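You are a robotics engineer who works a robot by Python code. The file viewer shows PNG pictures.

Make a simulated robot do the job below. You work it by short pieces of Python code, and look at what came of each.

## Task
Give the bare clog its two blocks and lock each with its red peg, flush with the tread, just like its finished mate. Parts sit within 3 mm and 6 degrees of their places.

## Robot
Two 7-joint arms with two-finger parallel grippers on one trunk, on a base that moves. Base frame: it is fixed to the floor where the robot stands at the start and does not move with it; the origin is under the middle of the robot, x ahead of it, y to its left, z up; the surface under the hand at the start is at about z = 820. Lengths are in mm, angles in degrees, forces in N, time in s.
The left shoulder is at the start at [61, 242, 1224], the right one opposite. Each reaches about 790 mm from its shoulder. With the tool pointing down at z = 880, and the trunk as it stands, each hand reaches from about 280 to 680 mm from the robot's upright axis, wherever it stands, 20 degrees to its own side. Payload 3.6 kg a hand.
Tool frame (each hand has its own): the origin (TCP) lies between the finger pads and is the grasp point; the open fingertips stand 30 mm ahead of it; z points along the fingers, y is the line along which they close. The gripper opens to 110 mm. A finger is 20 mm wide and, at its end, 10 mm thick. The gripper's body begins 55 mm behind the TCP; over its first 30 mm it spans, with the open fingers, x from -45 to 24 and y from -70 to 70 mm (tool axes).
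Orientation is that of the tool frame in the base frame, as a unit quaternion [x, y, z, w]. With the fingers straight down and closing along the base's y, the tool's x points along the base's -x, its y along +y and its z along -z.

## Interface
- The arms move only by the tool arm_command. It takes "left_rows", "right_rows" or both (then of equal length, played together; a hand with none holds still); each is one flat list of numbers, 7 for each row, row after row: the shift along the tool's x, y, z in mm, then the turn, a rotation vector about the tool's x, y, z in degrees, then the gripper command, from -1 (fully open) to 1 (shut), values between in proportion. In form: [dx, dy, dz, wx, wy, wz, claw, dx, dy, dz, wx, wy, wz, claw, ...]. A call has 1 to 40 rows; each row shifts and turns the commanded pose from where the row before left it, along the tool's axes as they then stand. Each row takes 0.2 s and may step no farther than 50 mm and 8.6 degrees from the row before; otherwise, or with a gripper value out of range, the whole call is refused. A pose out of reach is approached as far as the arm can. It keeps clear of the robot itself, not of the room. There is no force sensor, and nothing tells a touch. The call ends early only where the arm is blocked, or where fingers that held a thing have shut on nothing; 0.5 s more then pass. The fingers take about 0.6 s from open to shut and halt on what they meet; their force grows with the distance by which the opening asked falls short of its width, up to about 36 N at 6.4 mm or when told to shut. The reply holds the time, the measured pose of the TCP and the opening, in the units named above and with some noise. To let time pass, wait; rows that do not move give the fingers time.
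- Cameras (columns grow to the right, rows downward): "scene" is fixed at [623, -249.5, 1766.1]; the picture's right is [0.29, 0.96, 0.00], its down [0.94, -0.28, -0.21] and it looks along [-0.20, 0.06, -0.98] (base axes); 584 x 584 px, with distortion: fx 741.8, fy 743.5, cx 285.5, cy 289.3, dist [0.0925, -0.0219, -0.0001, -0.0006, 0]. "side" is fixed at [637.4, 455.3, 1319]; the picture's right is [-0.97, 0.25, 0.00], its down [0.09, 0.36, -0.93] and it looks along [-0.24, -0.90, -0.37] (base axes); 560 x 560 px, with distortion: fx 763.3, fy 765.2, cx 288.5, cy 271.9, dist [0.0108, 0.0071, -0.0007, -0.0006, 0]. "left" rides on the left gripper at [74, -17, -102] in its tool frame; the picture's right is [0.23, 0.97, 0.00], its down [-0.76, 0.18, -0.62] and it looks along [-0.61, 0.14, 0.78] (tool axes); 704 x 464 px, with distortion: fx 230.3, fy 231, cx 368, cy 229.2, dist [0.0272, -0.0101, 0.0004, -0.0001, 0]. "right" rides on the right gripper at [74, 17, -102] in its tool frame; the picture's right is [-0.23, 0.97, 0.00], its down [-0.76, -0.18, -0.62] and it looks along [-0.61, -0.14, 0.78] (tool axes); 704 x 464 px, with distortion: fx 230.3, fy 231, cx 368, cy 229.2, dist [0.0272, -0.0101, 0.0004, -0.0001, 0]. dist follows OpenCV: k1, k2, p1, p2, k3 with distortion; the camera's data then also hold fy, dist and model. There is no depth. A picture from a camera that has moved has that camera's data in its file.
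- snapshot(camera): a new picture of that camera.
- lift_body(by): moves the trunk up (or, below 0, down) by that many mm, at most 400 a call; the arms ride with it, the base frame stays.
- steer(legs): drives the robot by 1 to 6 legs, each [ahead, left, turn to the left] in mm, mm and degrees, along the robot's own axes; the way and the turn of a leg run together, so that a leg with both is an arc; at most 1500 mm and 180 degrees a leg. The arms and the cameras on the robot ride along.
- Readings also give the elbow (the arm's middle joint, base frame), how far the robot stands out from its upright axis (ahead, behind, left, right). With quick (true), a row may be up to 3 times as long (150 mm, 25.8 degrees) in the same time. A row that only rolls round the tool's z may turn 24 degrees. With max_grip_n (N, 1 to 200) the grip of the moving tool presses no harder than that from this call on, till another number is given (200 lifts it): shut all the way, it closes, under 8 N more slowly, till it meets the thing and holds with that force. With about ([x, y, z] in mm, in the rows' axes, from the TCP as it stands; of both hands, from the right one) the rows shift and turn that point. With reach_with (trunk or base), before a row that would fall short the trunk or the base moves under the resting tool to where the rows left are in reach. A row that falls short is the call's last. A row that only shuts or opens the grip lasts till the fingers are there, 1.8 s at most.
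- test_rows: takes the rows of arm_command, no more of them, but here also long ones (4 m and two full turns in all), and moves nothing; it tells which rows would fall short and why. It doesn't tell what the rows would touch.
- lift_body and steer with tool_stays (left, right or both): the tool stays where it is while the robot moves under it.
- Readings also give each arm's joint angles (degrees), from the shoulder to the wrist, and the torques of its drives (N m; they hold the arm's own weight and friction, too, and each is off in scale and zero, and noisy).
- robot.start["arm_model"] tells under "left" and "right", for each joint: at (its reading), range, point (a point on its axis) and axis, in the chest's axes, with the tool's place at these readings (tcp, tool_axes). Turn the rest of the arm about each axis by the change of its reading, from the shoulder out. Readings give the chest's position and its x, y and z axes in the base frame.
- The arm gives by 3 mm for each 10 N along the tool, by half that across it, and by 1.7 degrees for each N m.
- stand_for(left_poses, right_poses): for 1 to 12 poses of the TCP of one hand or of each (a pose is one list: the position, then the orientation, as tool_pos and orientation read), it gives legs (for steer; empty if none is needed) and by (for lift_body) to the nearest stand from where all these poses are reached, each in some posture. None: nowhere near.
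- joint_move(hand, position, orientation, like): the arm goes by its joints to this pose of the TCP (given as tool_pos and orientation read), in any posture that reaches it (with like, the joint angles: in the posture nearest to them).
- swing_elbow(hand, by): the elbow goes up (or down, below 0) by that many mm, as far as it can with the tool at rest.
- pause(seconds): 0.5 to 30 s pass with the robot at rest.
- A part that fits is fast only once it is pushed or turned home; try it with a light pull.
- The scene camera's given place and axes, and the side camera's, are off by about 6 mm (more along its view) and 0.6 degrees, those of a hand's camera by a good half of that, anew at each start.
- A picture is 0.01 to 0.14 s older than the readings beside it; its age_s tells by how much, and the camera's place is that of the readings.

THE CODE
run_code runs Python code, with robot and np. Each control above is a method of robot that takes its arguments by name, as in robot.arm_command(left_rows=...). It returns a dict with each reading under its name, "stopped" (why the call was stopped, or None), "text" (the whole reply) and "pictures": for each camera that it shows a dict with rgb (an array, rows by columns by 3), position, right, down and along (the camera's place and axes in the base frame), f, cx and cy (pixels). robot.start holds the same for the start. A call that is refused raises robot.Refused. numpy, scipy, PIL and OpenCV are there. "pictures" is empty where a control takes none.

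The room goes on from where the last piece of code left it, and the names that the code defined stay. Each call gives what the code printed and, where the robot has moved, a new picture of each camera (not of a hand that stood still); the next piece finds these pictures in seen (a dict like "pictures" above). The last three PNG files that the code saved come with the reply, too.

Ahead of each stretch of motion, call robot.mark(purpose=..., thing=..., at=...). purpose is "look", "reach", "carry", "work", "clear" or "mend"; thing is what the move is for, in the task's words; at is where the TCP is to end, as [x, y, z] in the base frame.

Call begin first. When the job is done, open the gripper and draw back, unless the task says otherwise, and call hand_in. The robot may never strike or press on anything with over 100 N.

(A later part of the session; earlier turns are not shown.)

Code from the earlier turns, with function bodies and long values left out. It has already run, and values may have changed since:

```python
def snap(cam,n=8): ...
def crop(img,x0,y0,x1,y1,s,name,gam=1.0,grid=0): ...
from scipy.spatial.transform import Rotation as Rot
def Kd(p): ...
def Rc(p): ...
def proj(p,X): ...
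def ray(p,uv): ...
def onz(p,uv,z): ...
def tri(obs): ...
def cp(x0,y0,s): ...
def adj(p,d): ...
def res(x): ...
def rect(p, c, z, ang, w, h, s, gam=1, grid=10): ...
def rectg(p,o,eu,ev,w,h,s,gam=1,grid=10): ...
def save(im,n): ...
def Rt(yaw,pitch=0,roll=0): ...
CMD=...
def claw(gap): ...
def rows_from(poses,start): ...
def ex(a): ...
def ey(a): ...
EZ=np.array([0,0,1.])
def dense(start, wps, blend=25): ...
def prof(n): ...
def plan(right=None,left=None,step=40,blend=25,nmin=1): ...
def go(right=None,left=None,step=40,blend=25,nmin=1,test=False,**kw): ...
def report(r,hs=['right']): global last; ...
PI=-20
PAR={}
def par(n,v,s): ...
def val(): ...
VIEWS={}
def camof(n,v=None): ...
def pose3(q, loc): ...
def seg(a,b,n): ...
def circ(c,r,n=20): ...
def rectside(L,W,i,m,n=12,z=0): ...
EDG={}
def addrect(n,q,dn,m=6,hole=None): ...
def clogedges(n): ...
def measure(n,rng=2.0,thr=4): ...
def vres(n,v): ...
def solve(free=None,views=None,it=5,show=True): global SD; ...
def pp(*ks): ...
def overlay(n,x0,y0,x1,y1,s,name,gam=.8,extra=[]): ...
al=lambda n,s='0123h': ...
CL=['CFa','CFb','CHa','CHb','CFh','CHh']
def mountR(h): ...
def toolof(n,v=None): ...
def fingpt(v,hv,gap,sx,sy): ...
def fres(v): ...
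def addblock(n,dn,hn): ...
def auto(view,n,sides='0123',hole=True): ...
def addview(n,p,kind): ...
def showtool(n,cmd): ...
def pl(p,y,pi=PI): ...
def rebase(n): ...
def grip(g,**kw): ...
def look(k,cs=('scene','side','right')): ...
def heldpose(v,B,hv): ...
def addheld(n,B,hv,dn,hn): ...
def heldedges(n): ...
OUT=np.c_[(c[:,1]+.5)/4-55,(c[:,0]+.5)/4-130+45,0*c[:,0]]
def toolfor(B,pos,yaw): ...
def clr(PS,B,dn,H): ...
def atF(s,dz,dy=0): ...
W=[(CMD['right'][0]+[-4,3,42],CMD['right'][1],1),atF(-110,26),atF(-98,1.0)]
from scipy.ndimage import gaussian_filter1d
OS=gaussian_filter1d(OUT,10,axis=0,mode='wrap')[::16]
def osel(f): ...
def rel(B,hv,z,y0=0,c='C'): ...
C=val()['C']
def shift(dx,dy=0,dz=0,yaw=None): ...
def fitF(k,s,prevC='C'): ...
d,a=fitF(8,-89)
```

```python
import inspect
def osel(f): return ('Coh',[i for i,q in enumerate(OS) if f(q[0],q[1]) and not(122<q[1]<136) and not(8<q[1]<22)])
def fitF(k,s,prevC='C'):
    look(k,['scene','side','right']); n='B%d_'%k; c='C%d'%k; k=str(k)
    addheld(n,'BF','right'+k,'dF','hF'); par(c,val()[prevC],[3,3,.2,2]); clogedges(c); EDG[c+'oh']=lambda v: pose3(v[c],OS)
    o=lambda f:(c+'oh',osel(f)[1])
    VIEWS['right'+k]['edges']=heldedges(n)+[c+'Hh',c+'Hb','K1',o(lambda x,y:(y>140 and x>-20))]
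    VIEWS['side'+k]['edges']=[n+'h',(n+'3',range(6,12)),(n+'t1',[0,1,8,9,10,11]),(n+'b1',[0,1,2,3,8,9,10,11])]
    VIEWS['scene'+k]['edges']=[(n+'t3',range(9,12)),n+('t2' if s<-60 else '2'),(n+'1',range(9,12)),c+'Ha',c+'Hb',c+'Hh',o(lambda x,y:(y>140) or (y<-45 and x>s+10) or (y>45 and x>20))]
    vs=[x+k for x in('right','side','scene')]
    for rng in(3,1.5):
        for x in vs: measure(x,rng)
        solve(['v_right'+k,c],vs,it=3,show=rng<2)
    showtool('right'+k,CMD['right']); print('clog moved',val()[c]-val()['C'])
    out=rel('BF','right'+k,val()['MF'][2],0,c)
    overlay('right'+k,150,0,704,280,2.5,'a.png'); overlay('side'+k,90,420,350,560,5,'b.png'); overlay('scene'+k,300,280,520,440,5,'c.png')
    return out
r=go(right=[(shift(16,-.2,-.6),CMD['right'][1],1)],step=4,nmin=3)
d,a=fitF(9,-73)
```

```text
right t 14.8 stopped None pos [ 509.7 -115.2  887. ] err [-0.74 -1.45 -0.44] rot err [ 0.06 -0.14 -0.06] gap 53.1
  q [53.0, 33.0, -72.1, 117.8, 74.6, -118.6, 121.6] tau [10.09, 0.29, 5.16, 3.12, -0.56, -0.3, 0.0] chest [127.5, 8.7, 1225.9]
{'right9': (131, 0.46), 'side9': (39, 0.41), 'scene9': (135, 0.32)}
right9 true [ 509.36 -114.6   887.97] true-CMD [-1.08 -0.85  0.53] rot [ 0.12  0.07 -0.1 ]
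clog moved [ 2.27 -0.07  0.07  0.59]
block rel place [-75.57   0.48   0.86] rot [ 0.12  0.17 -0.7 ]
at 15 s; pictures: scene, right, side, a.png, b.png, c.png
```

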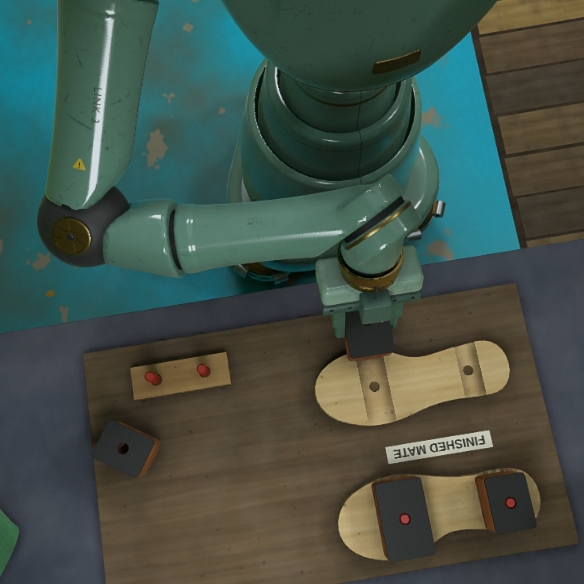

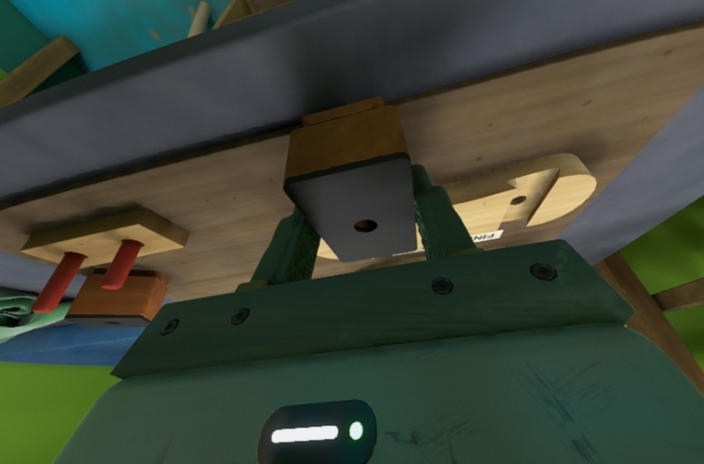

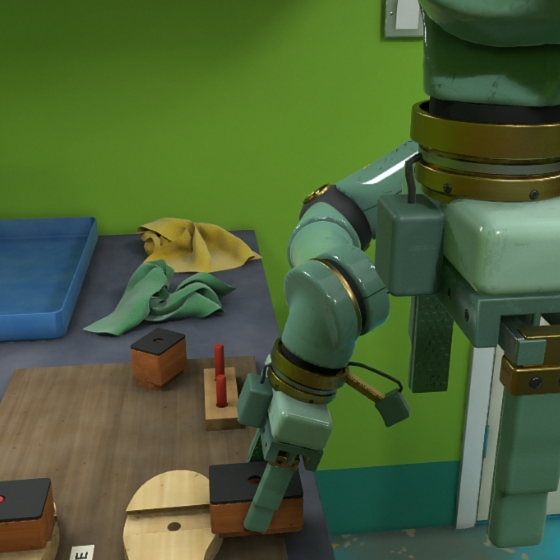

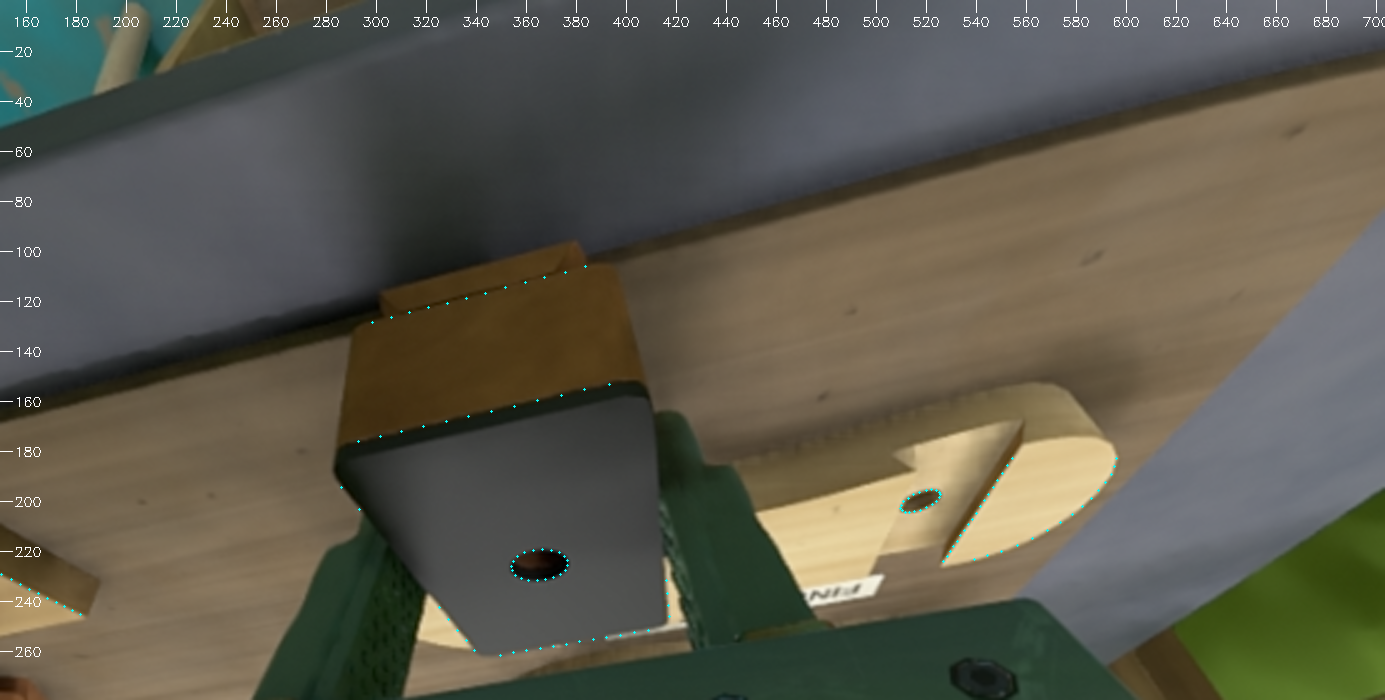

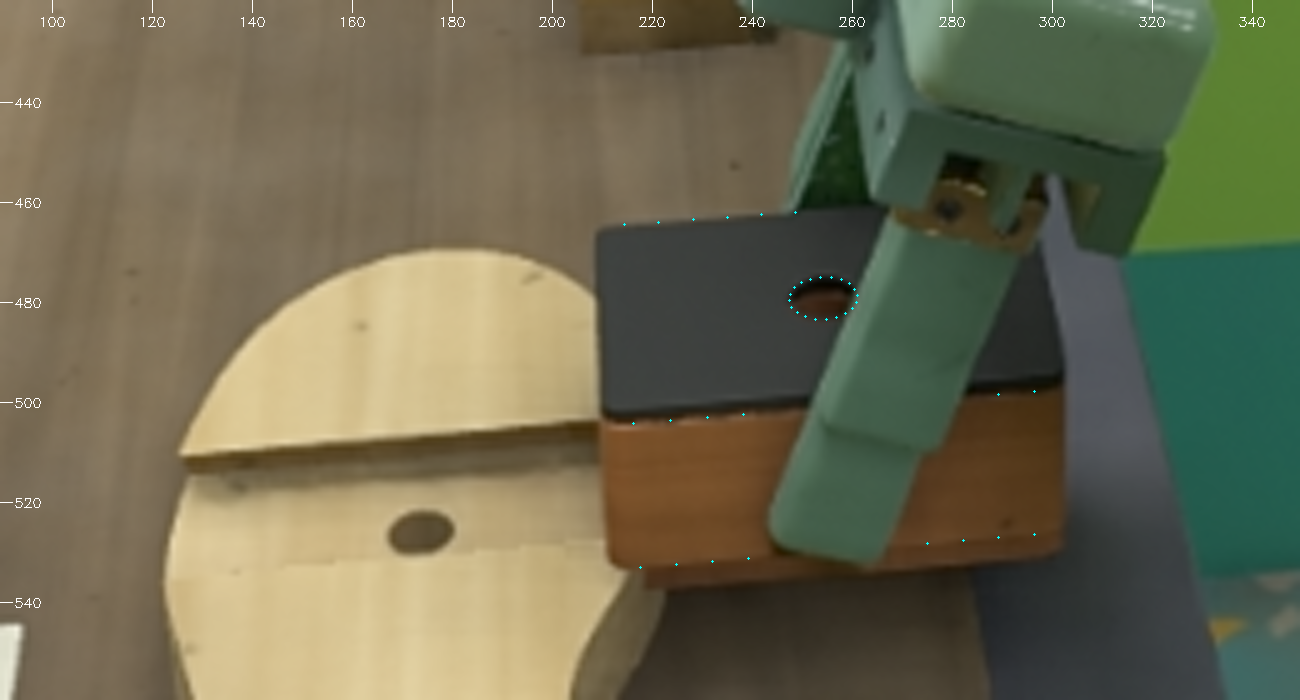

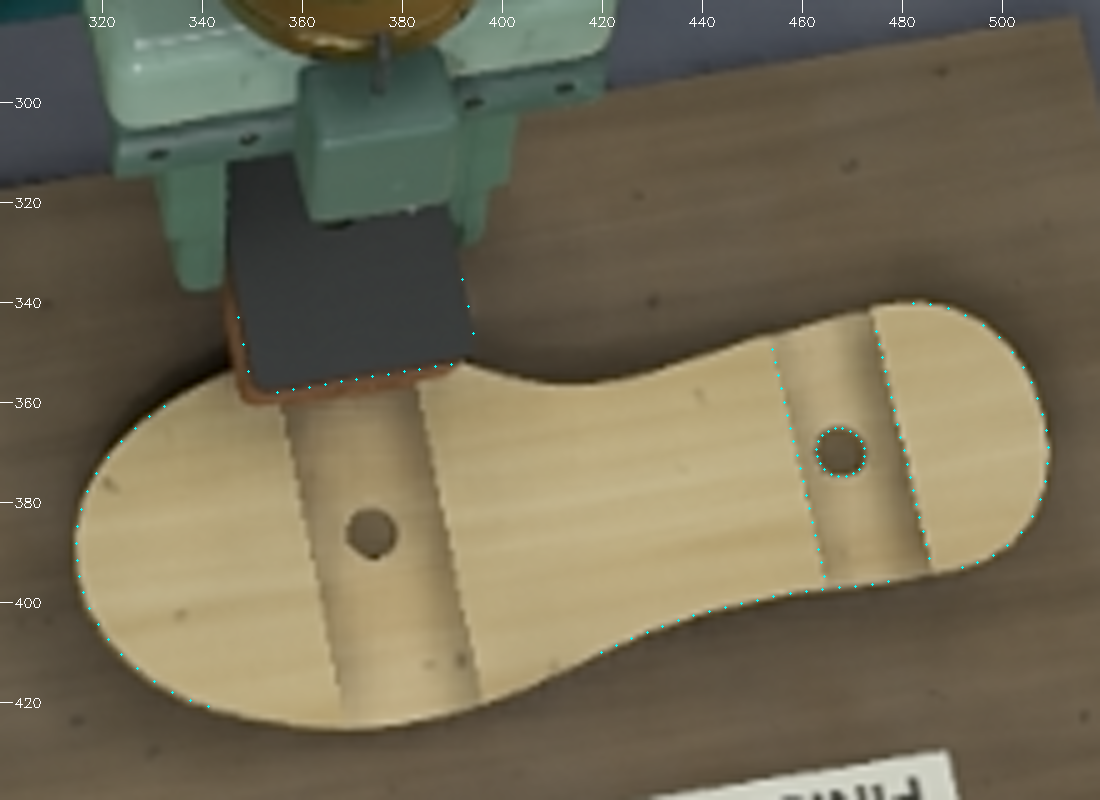

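```python
def aim(B,hv,c,s,z,y0=0,dy=0):
    # command that brings the held block to (s,dy,z) in the clog frame, allowing for the present true-CMD error
    C=val()[c]; p,R,_=toolfor(B,np.r_[C[:2],z]+s*ex(C[3])+(y0+dy)*ey(C[3]),C[3])
    pt,Rt_=toolof(hv); return (CMD['right'][0]+p-pt, R*Rot.from_matrix(Rt_).inv()*CMD['right'][1],1)
ZF=val()['MF'][2]
W=[aim('BF','right9','C9',-74.2,ZF+.2),aim('BF','right9','C9',-52,ZF+.05)]
print([w[0]-CMD['right'][0] for w in W])
r=go(right=W,step=4.5,blend=0)
d,a=fitF(10,-52,'C9')
```

```text
[array([ 1.28, -0.74, -0.68]), array([23.3 , -3.53, -0.83])]
right t 16.7 stopped None pos [ 533.9 -118.3  887.3] err [ 0.16 -1.02  0.69] rot err [ 0.07 -0.22 -0.09] gap 53.1
  q [53.9, 32.5, -70.6, 113.4, 73.5, -114.9, 115.5] tau [10.25, 0.61, 5.22, 2.89, -0.55, -0.16, -0.07] chest [127.5, 8.8, 1225.9]
{'right10': (132, 0.37), 'side10': (40, 0.52), 'scene10': (135, 0.35)}
right10 true [ 533.45 -118.6   887.26] true-CMD [-0.3  -1.32  0.65] rot [ 0.21 -0.04  0.03]
clog moved [ 3.14 -0.28  0.12  0.84]
block rel place [-52.06  -0.02   0.18] rot [ 0.1  -0.09 -0.11]
at 17 s; pictures: scene, right, side, a.png, b.png, c.png
```

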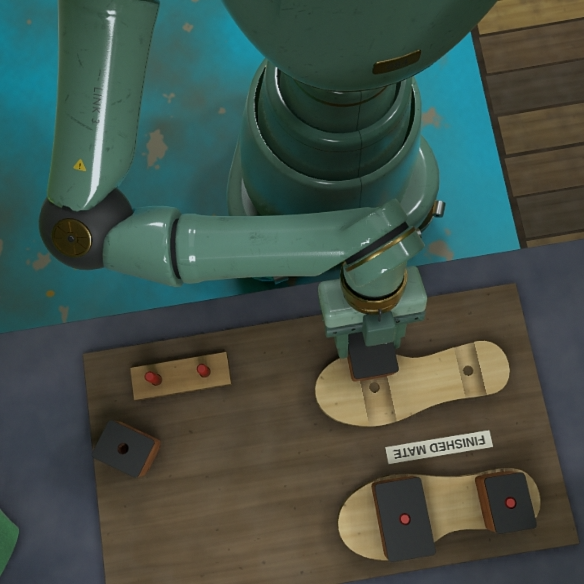

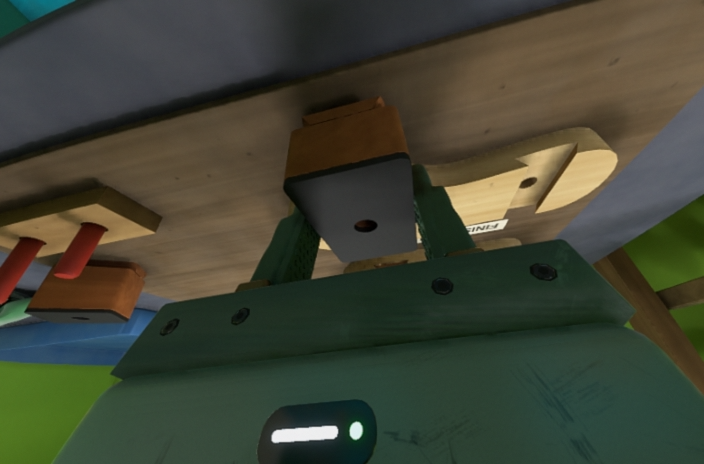

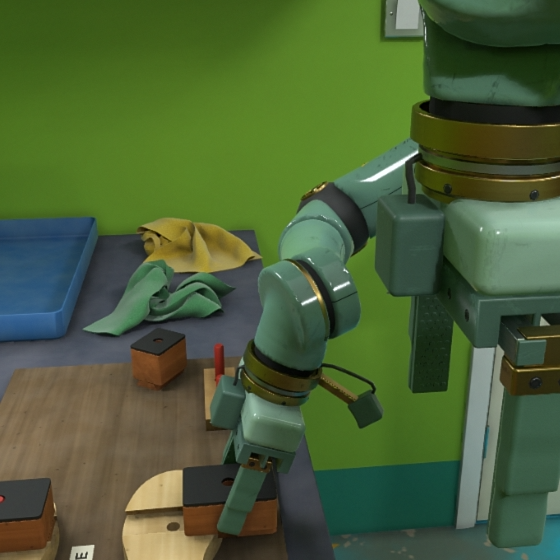

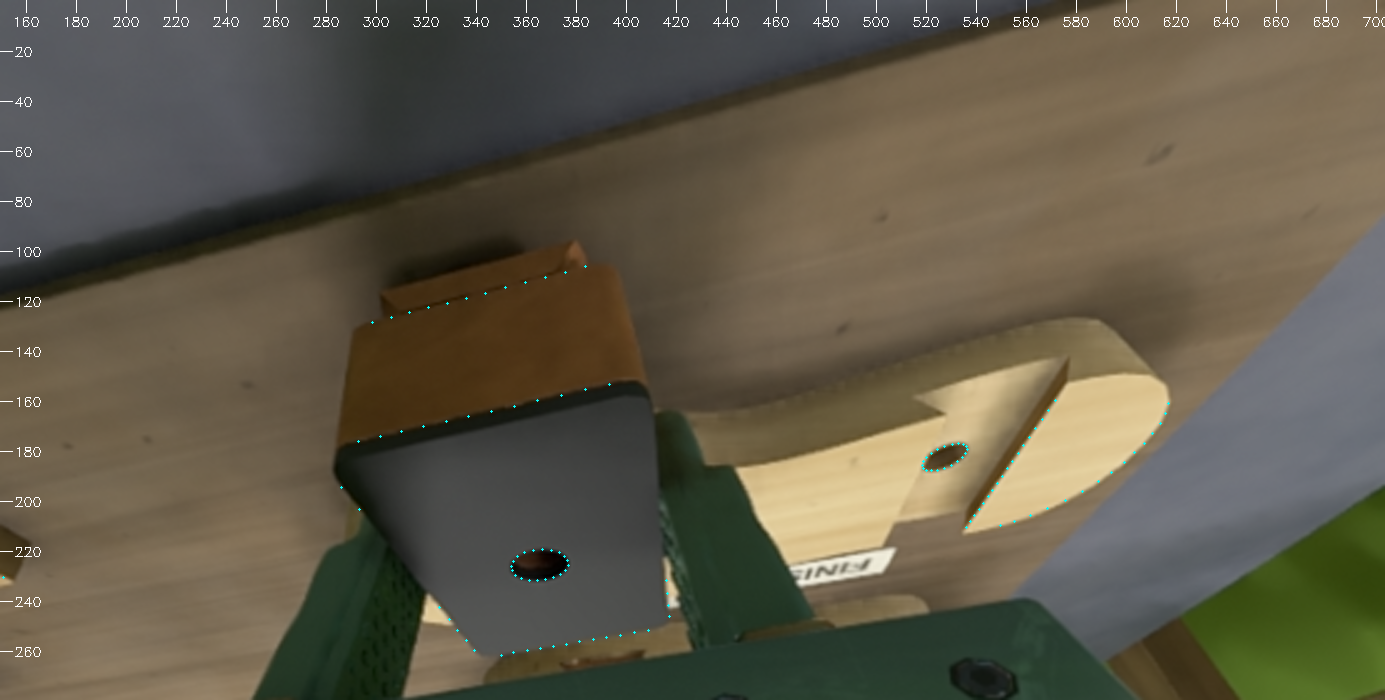

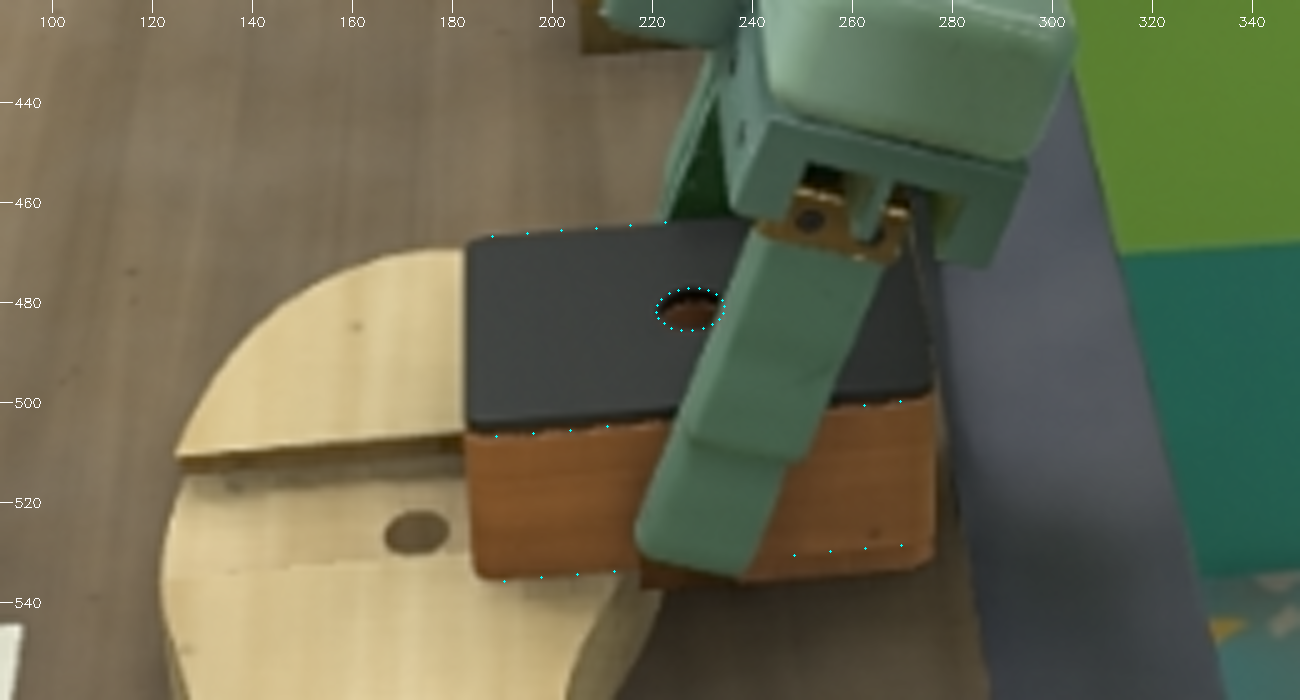

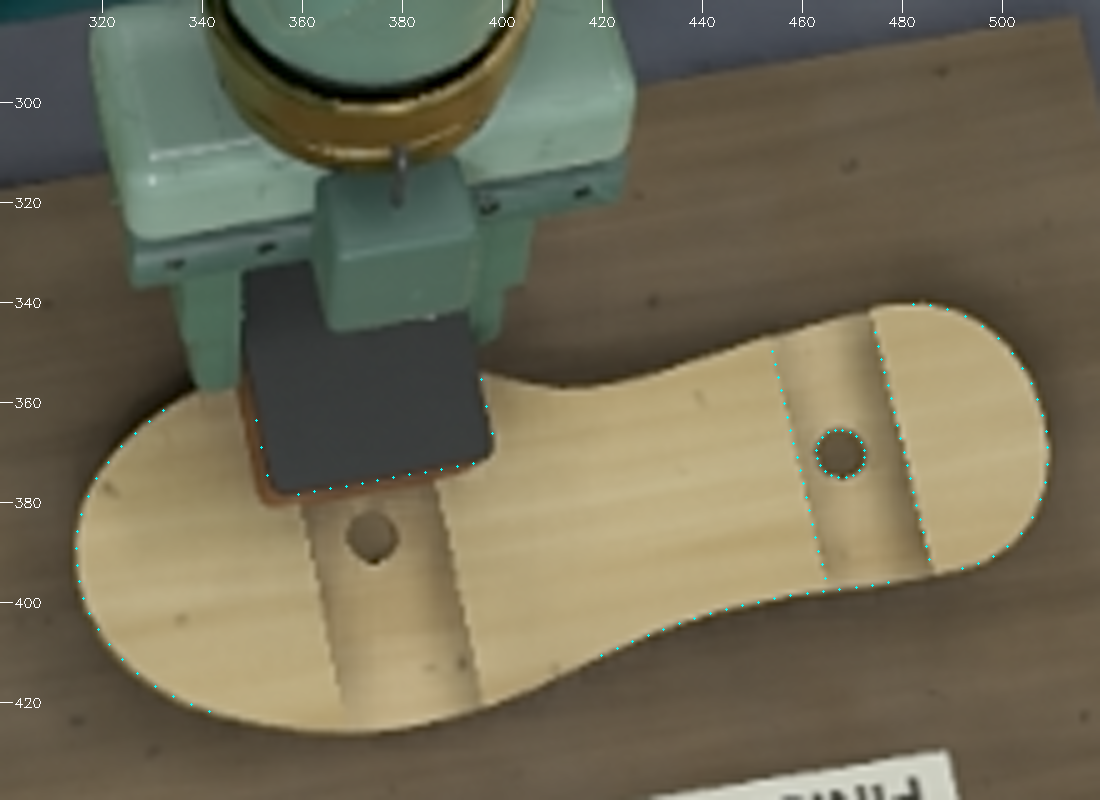

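```python
W=[aim('BF','right10','C10',-46,ZF+.05),aim('BF','right10','C10',-5,ZF+.05)]
print([w[0]-CMD['right'][0] for w in W])
r=go(right=W,step=5.5,blend=0)
d,a=fitF(11,-5,'C10')
```

```text
[array([ 6.02, -0.73, -0.12]), array([46.72, -5.7 , -0.12])]
right t 19.3 stopped None pos [ 580.  -124.4  887.5] err [-0.46 -1.42  1.01] rot err [ 0.14 -0.31 -0.08] gap 53.1
  q [56.3, 30.2, -68.3, 103.7, 72.7, -109.5, 106.2] tau [11.46, 0.08, 5.6, 2.84, -0.55, -0.05, -0.12] chest [127.6, 8.7, 1225.9]
{'right11': (130, 0.41), 'side11': (38, 0.48), 'scene11': (124, 0.34)}
right11 true [ 579.83 -123.73  887.29] true-CMD [-0.64 -0.75  0.79] rot [ 0.3  -0.17 -0.11]
clog moved [ 3.52 -0.02  0.22  0.75]
block rel place [-5.74  0.19  0.21] rot [ 0.1  -0.12 -0.06]
at 19 s; pictures: scene, right, side, a.png, b.png, c.png
```

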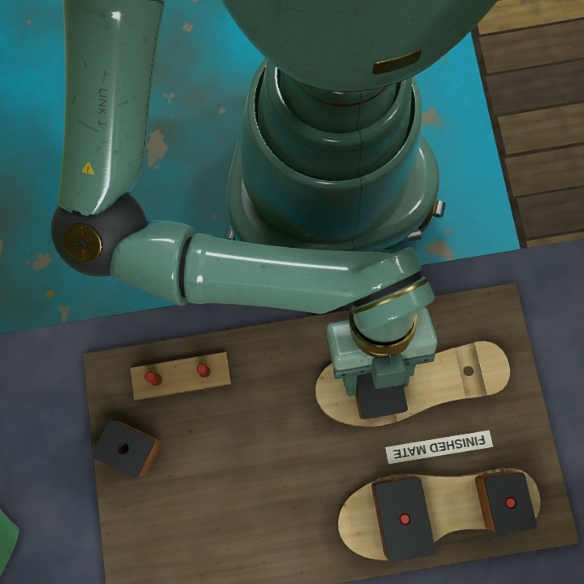

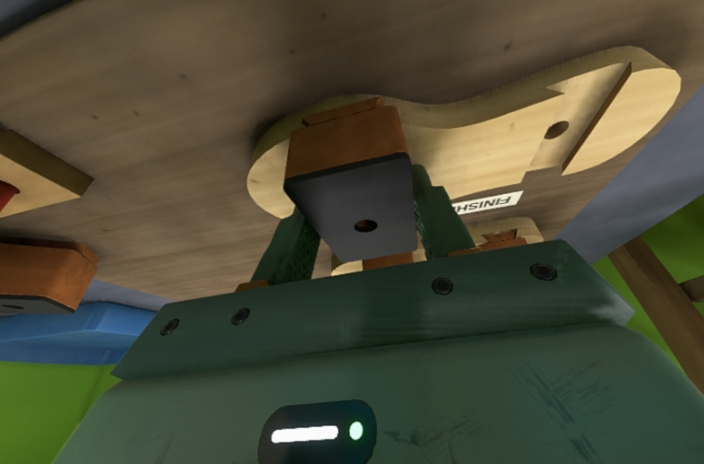

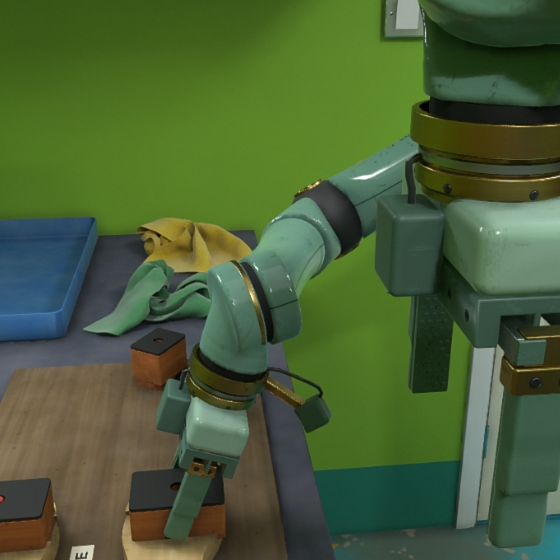

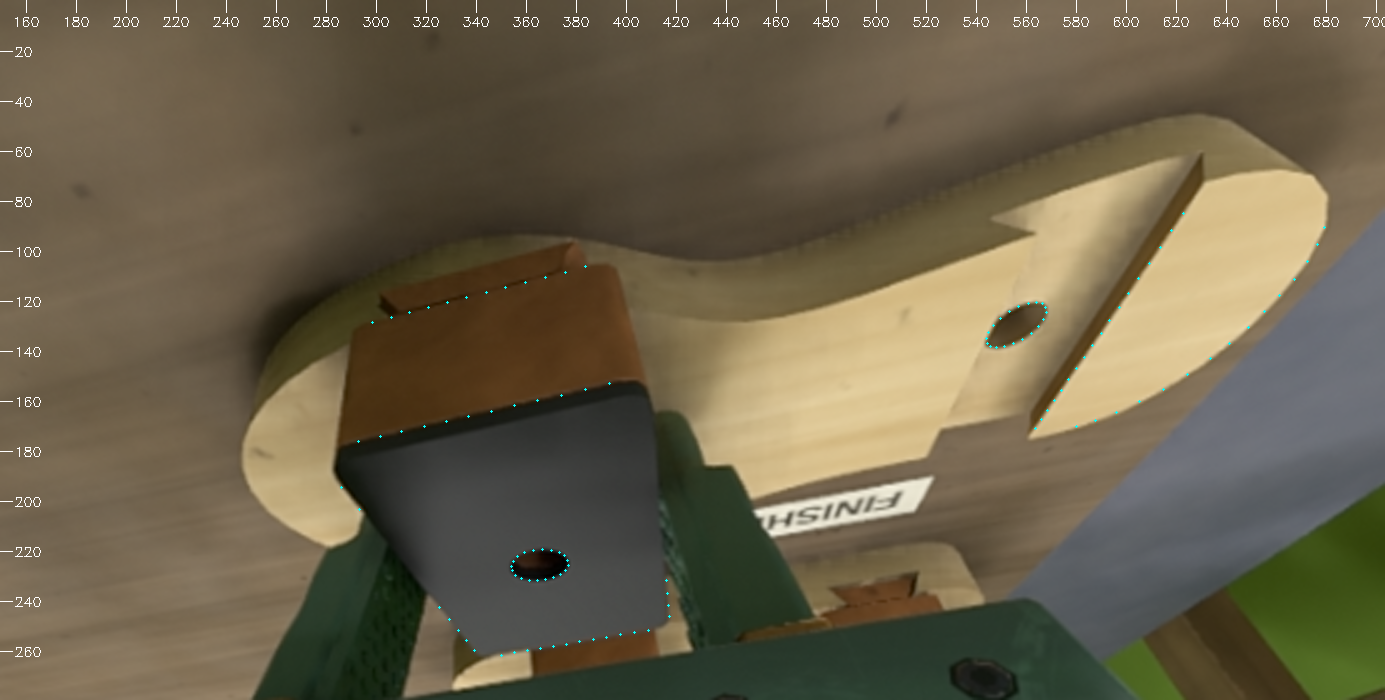

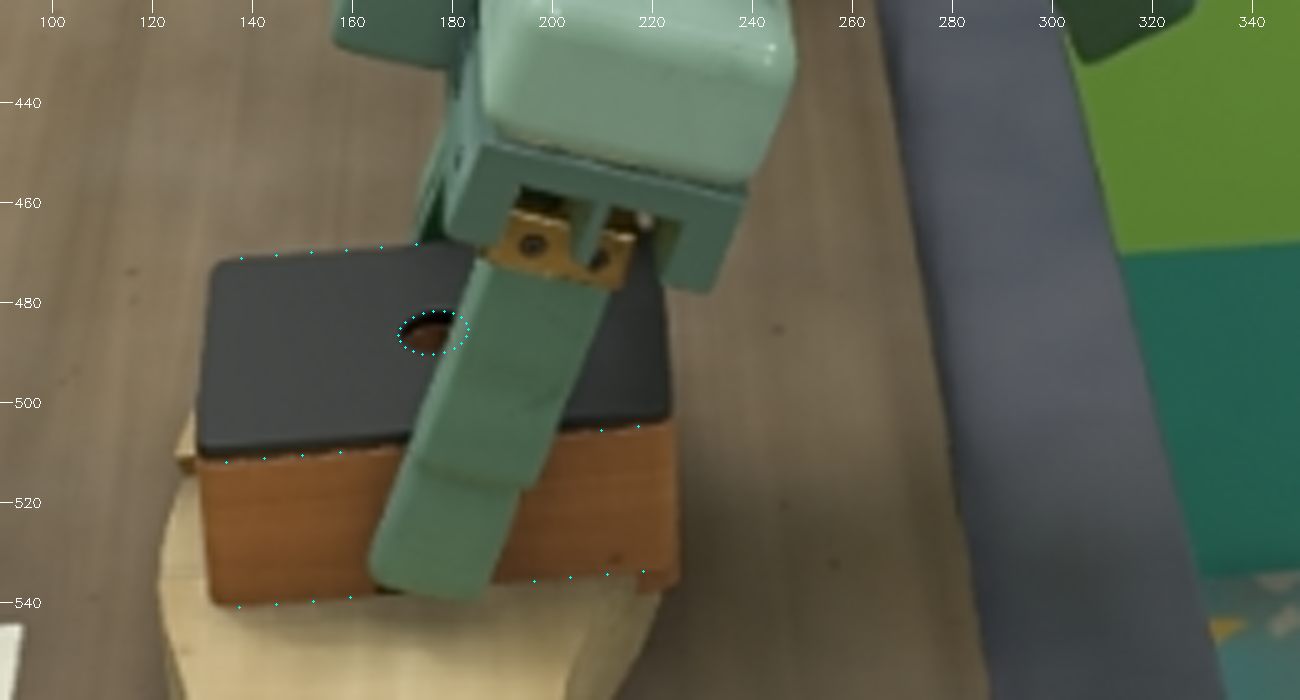

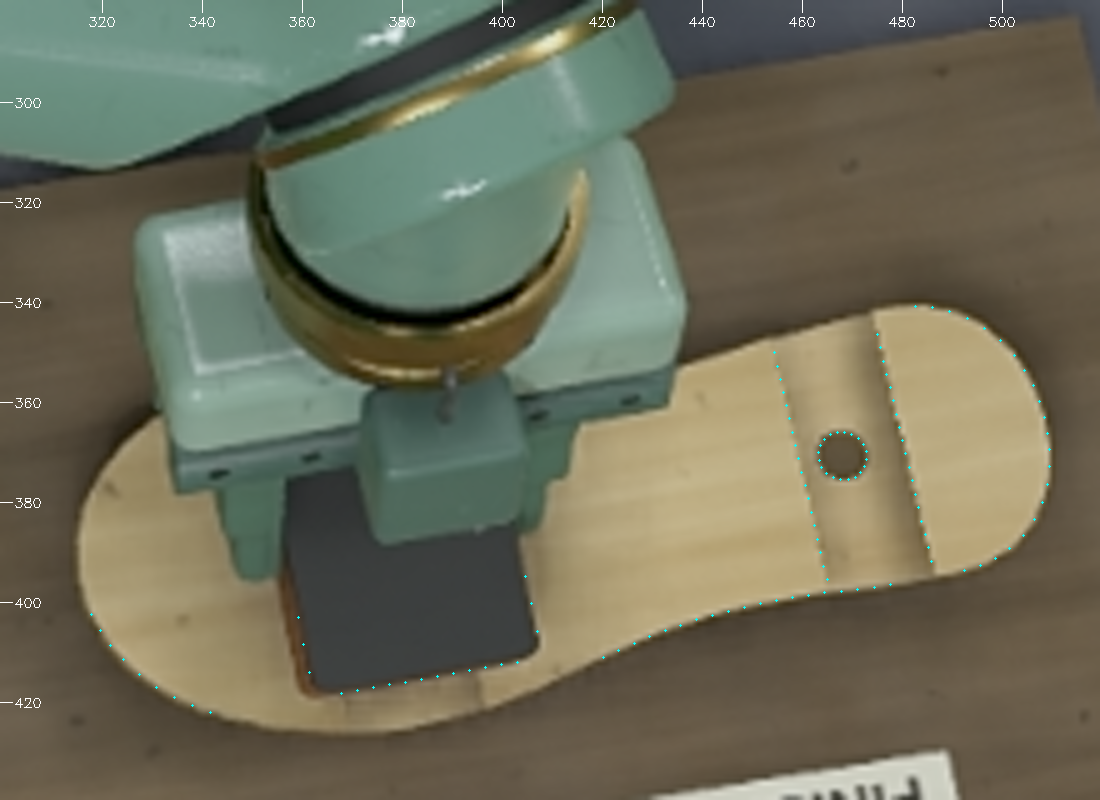

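```python
def refine_outline():
    global OS
    V=VIEWS['scene0']; old=V['edges']; V['edges']=['Coh']; measure('scene0',1.5); e,I,Q,N=V['meas'][0]; V['edges']=old
    C=val()['C']; X=onz(camof('scene0'),Q,C[2])-C[:3]; L=np.c_[X@ex(C[3]),X@ey(C[3]),0*X[:,0]]
    D=np.zeros_like(OS); D[I]=L-OS[I]; print(np.abs(D).max(),np.abs(D).mean(0))
    OS=OS+gaussian_filter1d(D,.8,axis=0,mode='wrap'); measure('scene0',1.5)
refine_outline()
for k in ['10','11']:
    c='C'+k; n='B'+k+'_'
    o=lambda f:(c+'oh',osel(f)[1])
    VIEWS['right'+k]['edges']=heldedges(n)+[c+'Hh',c+'Hb',o(lambda x,y:(y>140) or (55<y<100 and x<0) or (k=='11' and y<-58))]
    if k=='10':
        VIEWS['side10']['edges']+=[c+'Fh']; VIEWS['scene10']['edges']+=[c+'Fh']
    else:
        VIEWS['side11']['edges']=[(n+'h',[0,1,2,3,4,5,15,16,17,18,19]),n+'0',n+'2',(n+'3',range(6,12)),(n+'t1',[0,1,8,9,10,11]),(n+'b1',[0,1,2,3,8,9,10,11])]
    vs=[x+k for x in('right','side','scene')]
    for x in vs: measure(x,1.5)
    solve(['v_right'+k,c],vs,it=3); print(val()[c]); rel('BF','right'+k,ZF,0,c)
import copy
keep=copy.deepcopy(PAR)
for vs in (['right11'],['scene11'],['scene11','side11']):
    solve(['v_right11','C11'],vs,it=3); rel('BF','right11',ZF,0,'C11'); PAR.update(copy.deepcopy(keep))
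# mate for comparison
a=rect(camof('scene0'),val()['MF'],850.5,-7.75,150,120,5,.8); save(a,'a.png')
```

```text
1.1686692833360013 [0.14 0.1  0.  ]
{'right10': (137, 0.4), 'side10': (60, 0.48), 'scene10': (153, 0.39)}
[ 592.47 -125.81  850.46   -6.93]
block rel place [-52.22  -0.     0.2 ] rot [ 0.05 -0.13 -0.07]
{'right11': (148, 0.48), 'side11': (55, 0.47), 'scene11': (124, 0.39)}
[ 592.86 -125.56  850.57   -7.  ]
block rel place [-6.11  0.16  0.24] rot [ 0.08 -0.17 -0.04]
{'right11': (148, 0.45)}
block rel place [-6.25  0.23  0.25] rot [ 0.05 -0.25 -0.07]
{'scene11': (124, 0.3)}
block rel place [-5.44 -0.    0.35] rot [ 0.01 -0.22 -0.25]
{'scene11': (124, 0.37), 'side11': (55, 0.49)}
block rel place [-5.95  0.02  0.12] rot [ 0.03 -0.16 -0.21]
at 19 s; pictures: a.png
```

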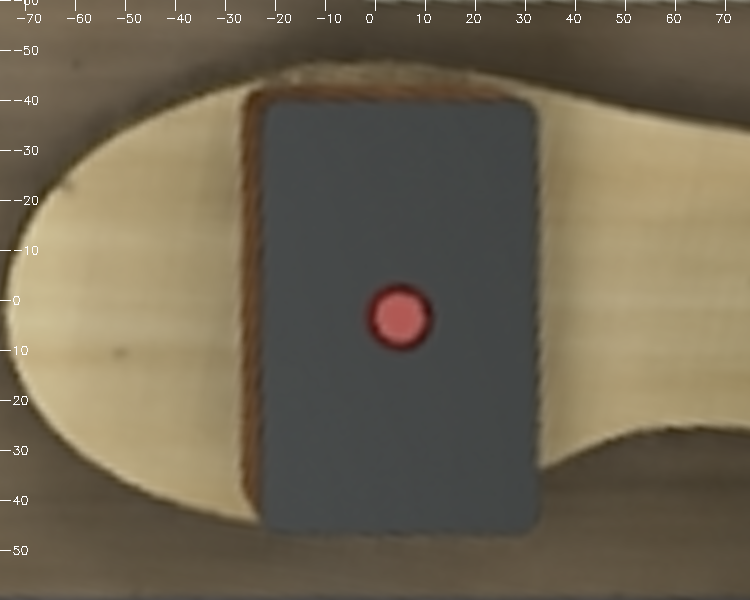

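```python
r=go(right=[(shift(6.05,-.1,0,yaw=-7),CMD['right'][1],1)],step=3,blend=0)
def fitF2(k,prevC):
    look(k,['scene','side','right']); n='B%d_'%k; c='C%d'%k; k=str(k)
    addheld(n,'BF','right'+k,'dF','hF'); par(c,val()[prevC],[3,3,.2,2]); PAR[c][1][2]=val()['C'][2]; clogedges(c); EDG[c+'oh']=lambda v: pose3(v[c],OS)
    o=lambda f:(c+'oh',osel(f)[1])
    VIEWS['right'+k]['edges']=heldedges(n)+[c+'Hh',c+'Hb',o(lambda x,y:(y>140) or (55<y<100 and x<0) or y<-58)]
    VIEWS['side'+k]['edges']=[(n+'h',[0,1,2,3,4,5,15,16,17,18,19]),n+'0',n+'2',(n+'3',range(6,12)),(n+'t1',[0,1,8,9,10,11]),(n+'b1',[0,1,2,3,8,9,10,11])]
    VIEWS['scene'+k]['edges']=[(n+'t3',range(9,12)),n+'2',(n+'1',range(9,12)),c+'Ha',c+'Hb',c+'Hh',o(lambda x,y:(y>85) or (y<-45 and x>-20) or (y>45 and x>20))]
    vs=[x+k for x in('right','side','scene')]
    for rng in(3,1.5):
        for x in vs: measure(x,rng)
        solve(['v_right'+k,c],vs,it=3,show=rng<2)
    showtool('right'+k,CMD['right']); print('clog moved',val()[c]-val()['C'])
    out=rel('BF','right'+k,ZF,0,c)
    overlay('right'+k,150,0,704,280,2.5,'a.png'); overlay('side'+k,90,420,350,560,5,'b.png'); overlay('scene'+k,300,280,520,440,5,'c.png')
    return out
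d,a=fitF2(12,'C11')
```

```text
right t 20.3 stopped None pos [ 586.8 -123.7  887.4] err [0.34 0.11 0.91] rot err [ 0.14 -0.31 -0.08] gap 53.1
  q [56.6, 29.9, -68.0, 102.4, 72.5, -108.8, 105.0] tau [11.55, -0.03, 5.27, 2.88, -0.54, -0.15, -0.06] chest [127.6, 8.7, 1225.9]
{'right12': (150, 0.46), 'side12': (52, 0.36), 'scene12': (140, 0.35)}
right12 true [ 585.16 -124.68  887.14] true-CMD [-1.29 -0.87  0.65] rot [ 0.26 -0.23 -0.02]
clog moved [ 3.63 -0.03  0.1   0.82]
block rel place [-0.45 -0.1   0.07] rot [ 0.07 -0.19 -0.03]
at 20 s; pictures: scene, right, side, a.png, b.png, c.png
```

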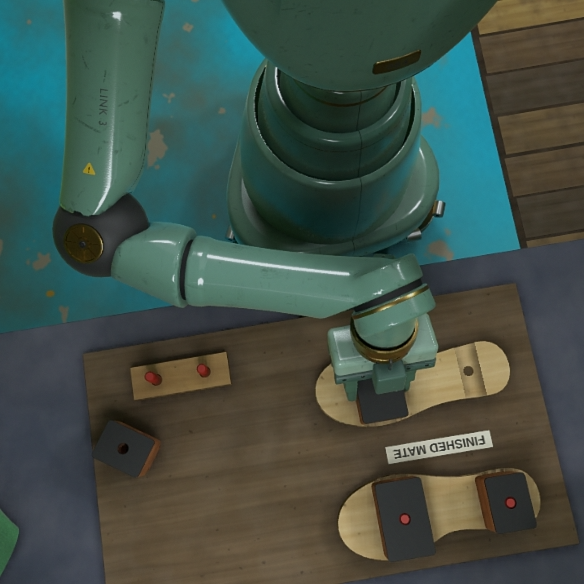

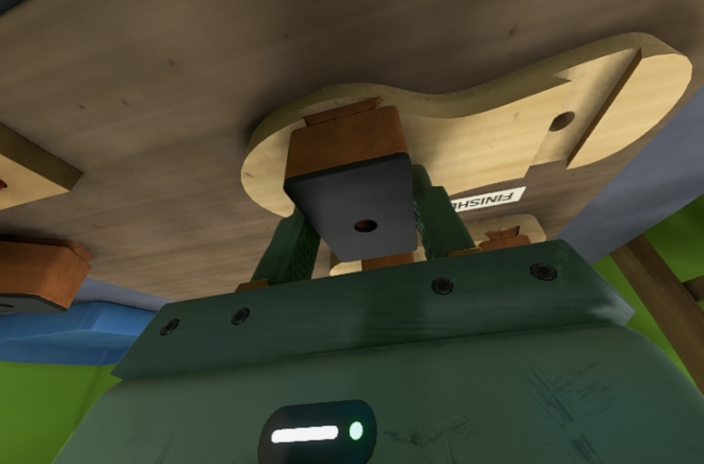

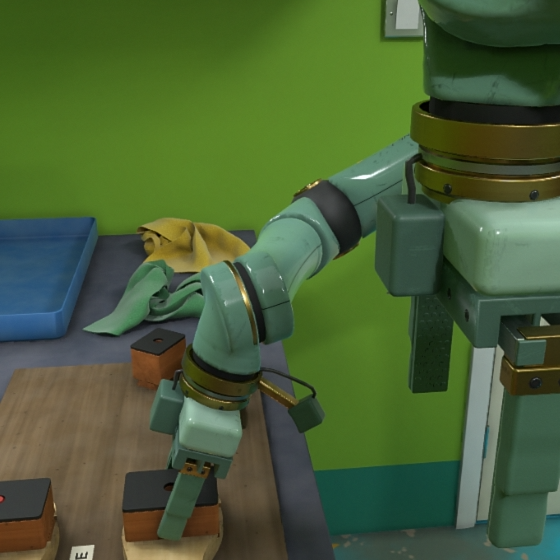

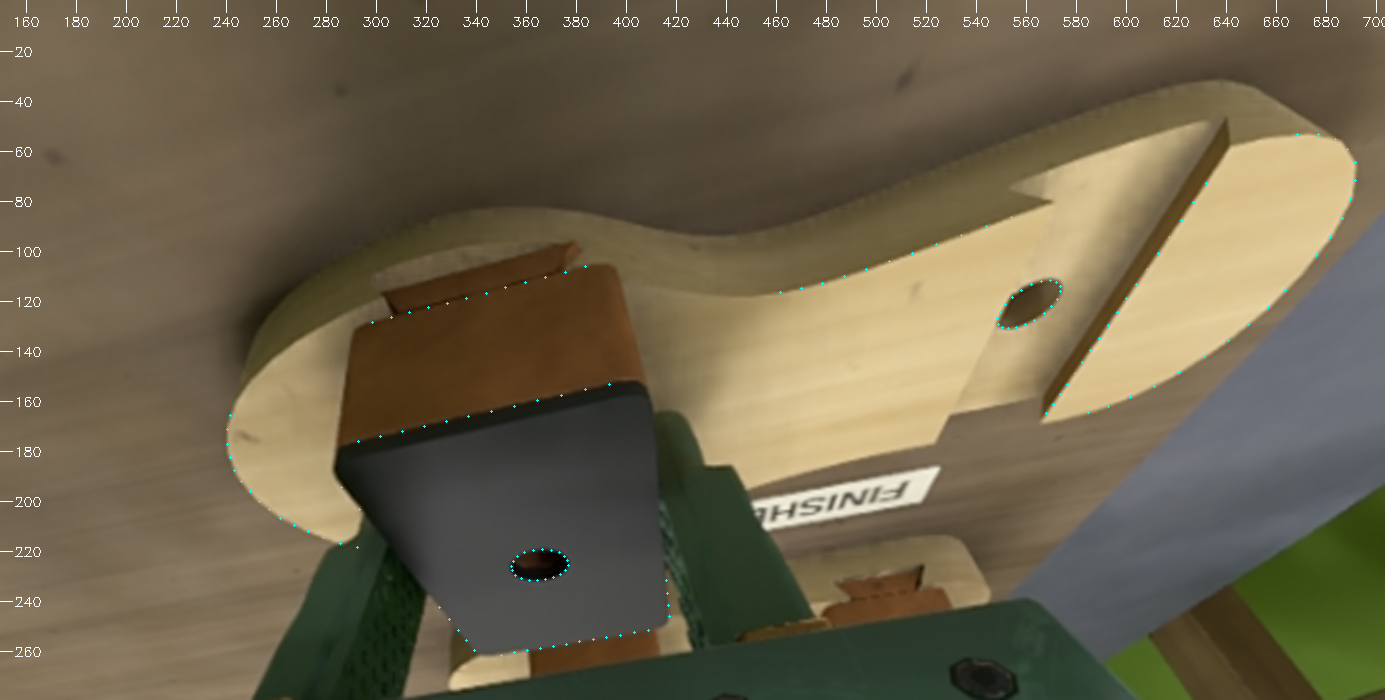

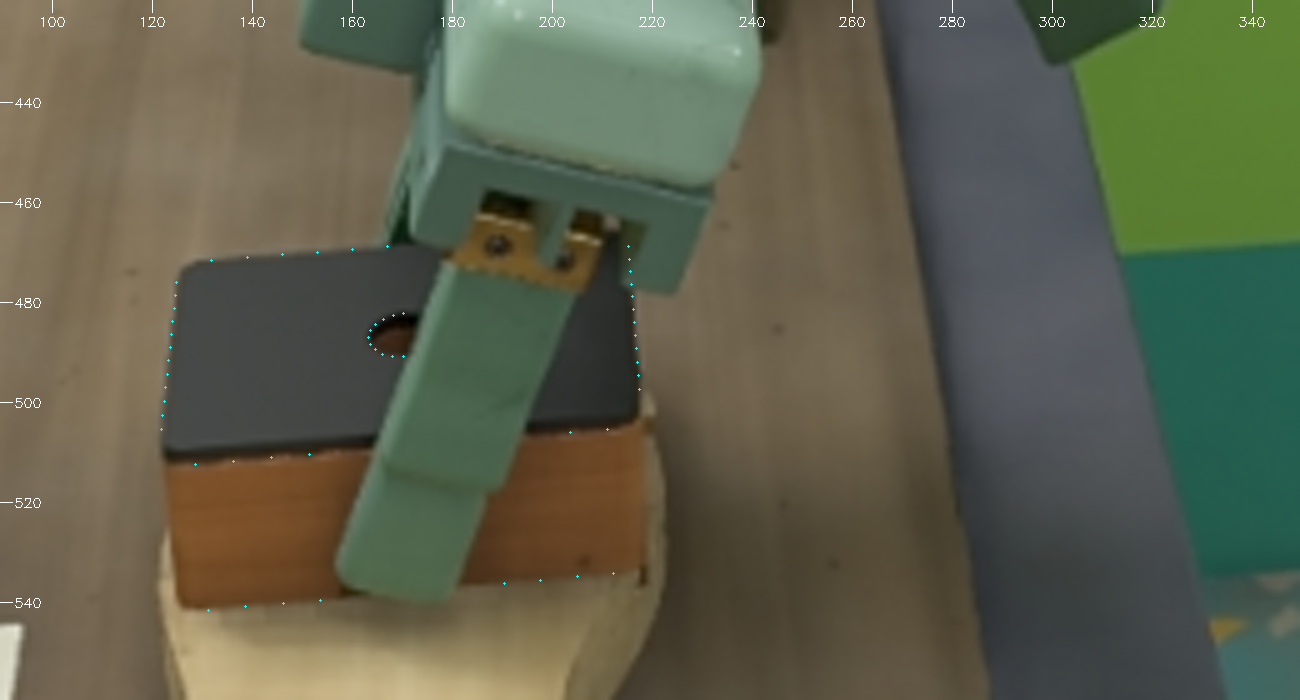

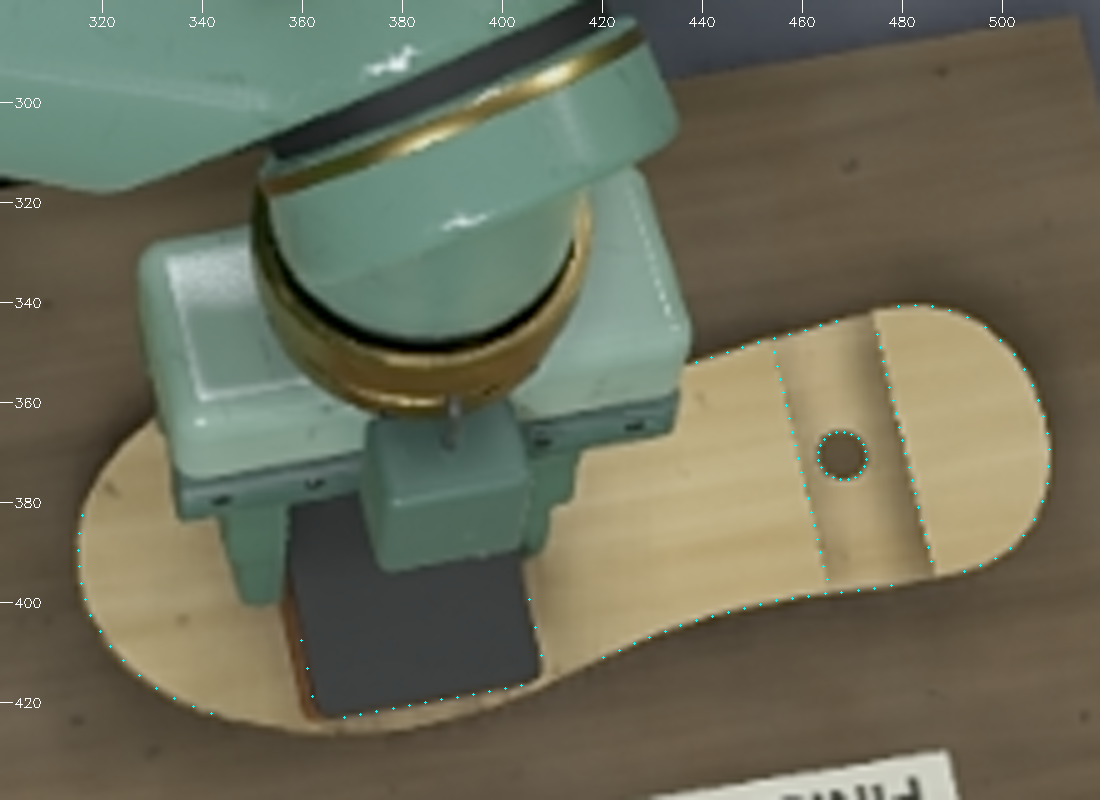

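```python
def play(PS,**kw):
    r=robot.arm_command(right_rows=rows_from(PS,CMD['right']),**kw); CMD['right']=list(PS[-1]); report(r); return r
OFF=np.array([-.6,-.7,.4])
H=val()['H']; GH=H[:3]-7*ex(H[3])+[0,0,.5]-OFF
p0=shift(.4,0,0,yaw=-7); Rn=CMD['right'][1]
robot.mark(purpose='clear',thing='front block',at=[float(x) for x in p0+[0,0,55]])
r=play([(p0,Rn,1),(p0,Rn,claw(76))])
W=[(p0+[-8,0,62],Rn,claw(76)),(GH+[0,0,62]-18*ex(H[3]),Rt(H[3],PI),claw(76)),(GH+[0,0,44]-14*ex(H[3]),Rt(H[3],PI),claw(76))]
for p,R,g in plan(right=W,step=38,blend=18)['right']: print(p)
go(right=W+[(GH,Rt(H[3],PI),claw(76))],test=True)
```

```text
right t 21.0 stopped None pos [ 586.4 -124.8  888. ] err [-0.45 -0.94  1.51] rot err [ 0.14 -0.31 -0.08] gap 76.2
  q [56.7, 29.8, -68.0, 102.3, 72.7, -108.9, 105.0] tau [10.73, 1.38, 4.99, 2.96, -0.42, -0.09, -0.04] chest [127.4, 8.7, 1225.9]
[ 585.   -123.86  900.88]
[ 581.28 -123.86  929.66]
[ 577.73 -141.11  948.31]
[ 575.38 -177.29  947.96]
[ 573.02 -213.48  947.6 ]
[ 570.67 -249.67  947.24]
[ 568.32 -285.86  946.88]
[ 565.96 -322.05  946.52]
[ 563.61 -358.24  946.16]
[ 561.25 -394.43  945.79]
[ 558.9  -430.62  945.43]
[ 558.86 -447.11  937.81]
[ 560.42 -445.44  927.26]
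14 every row is in reach
at 21 s; pictures: scene, right, side
```

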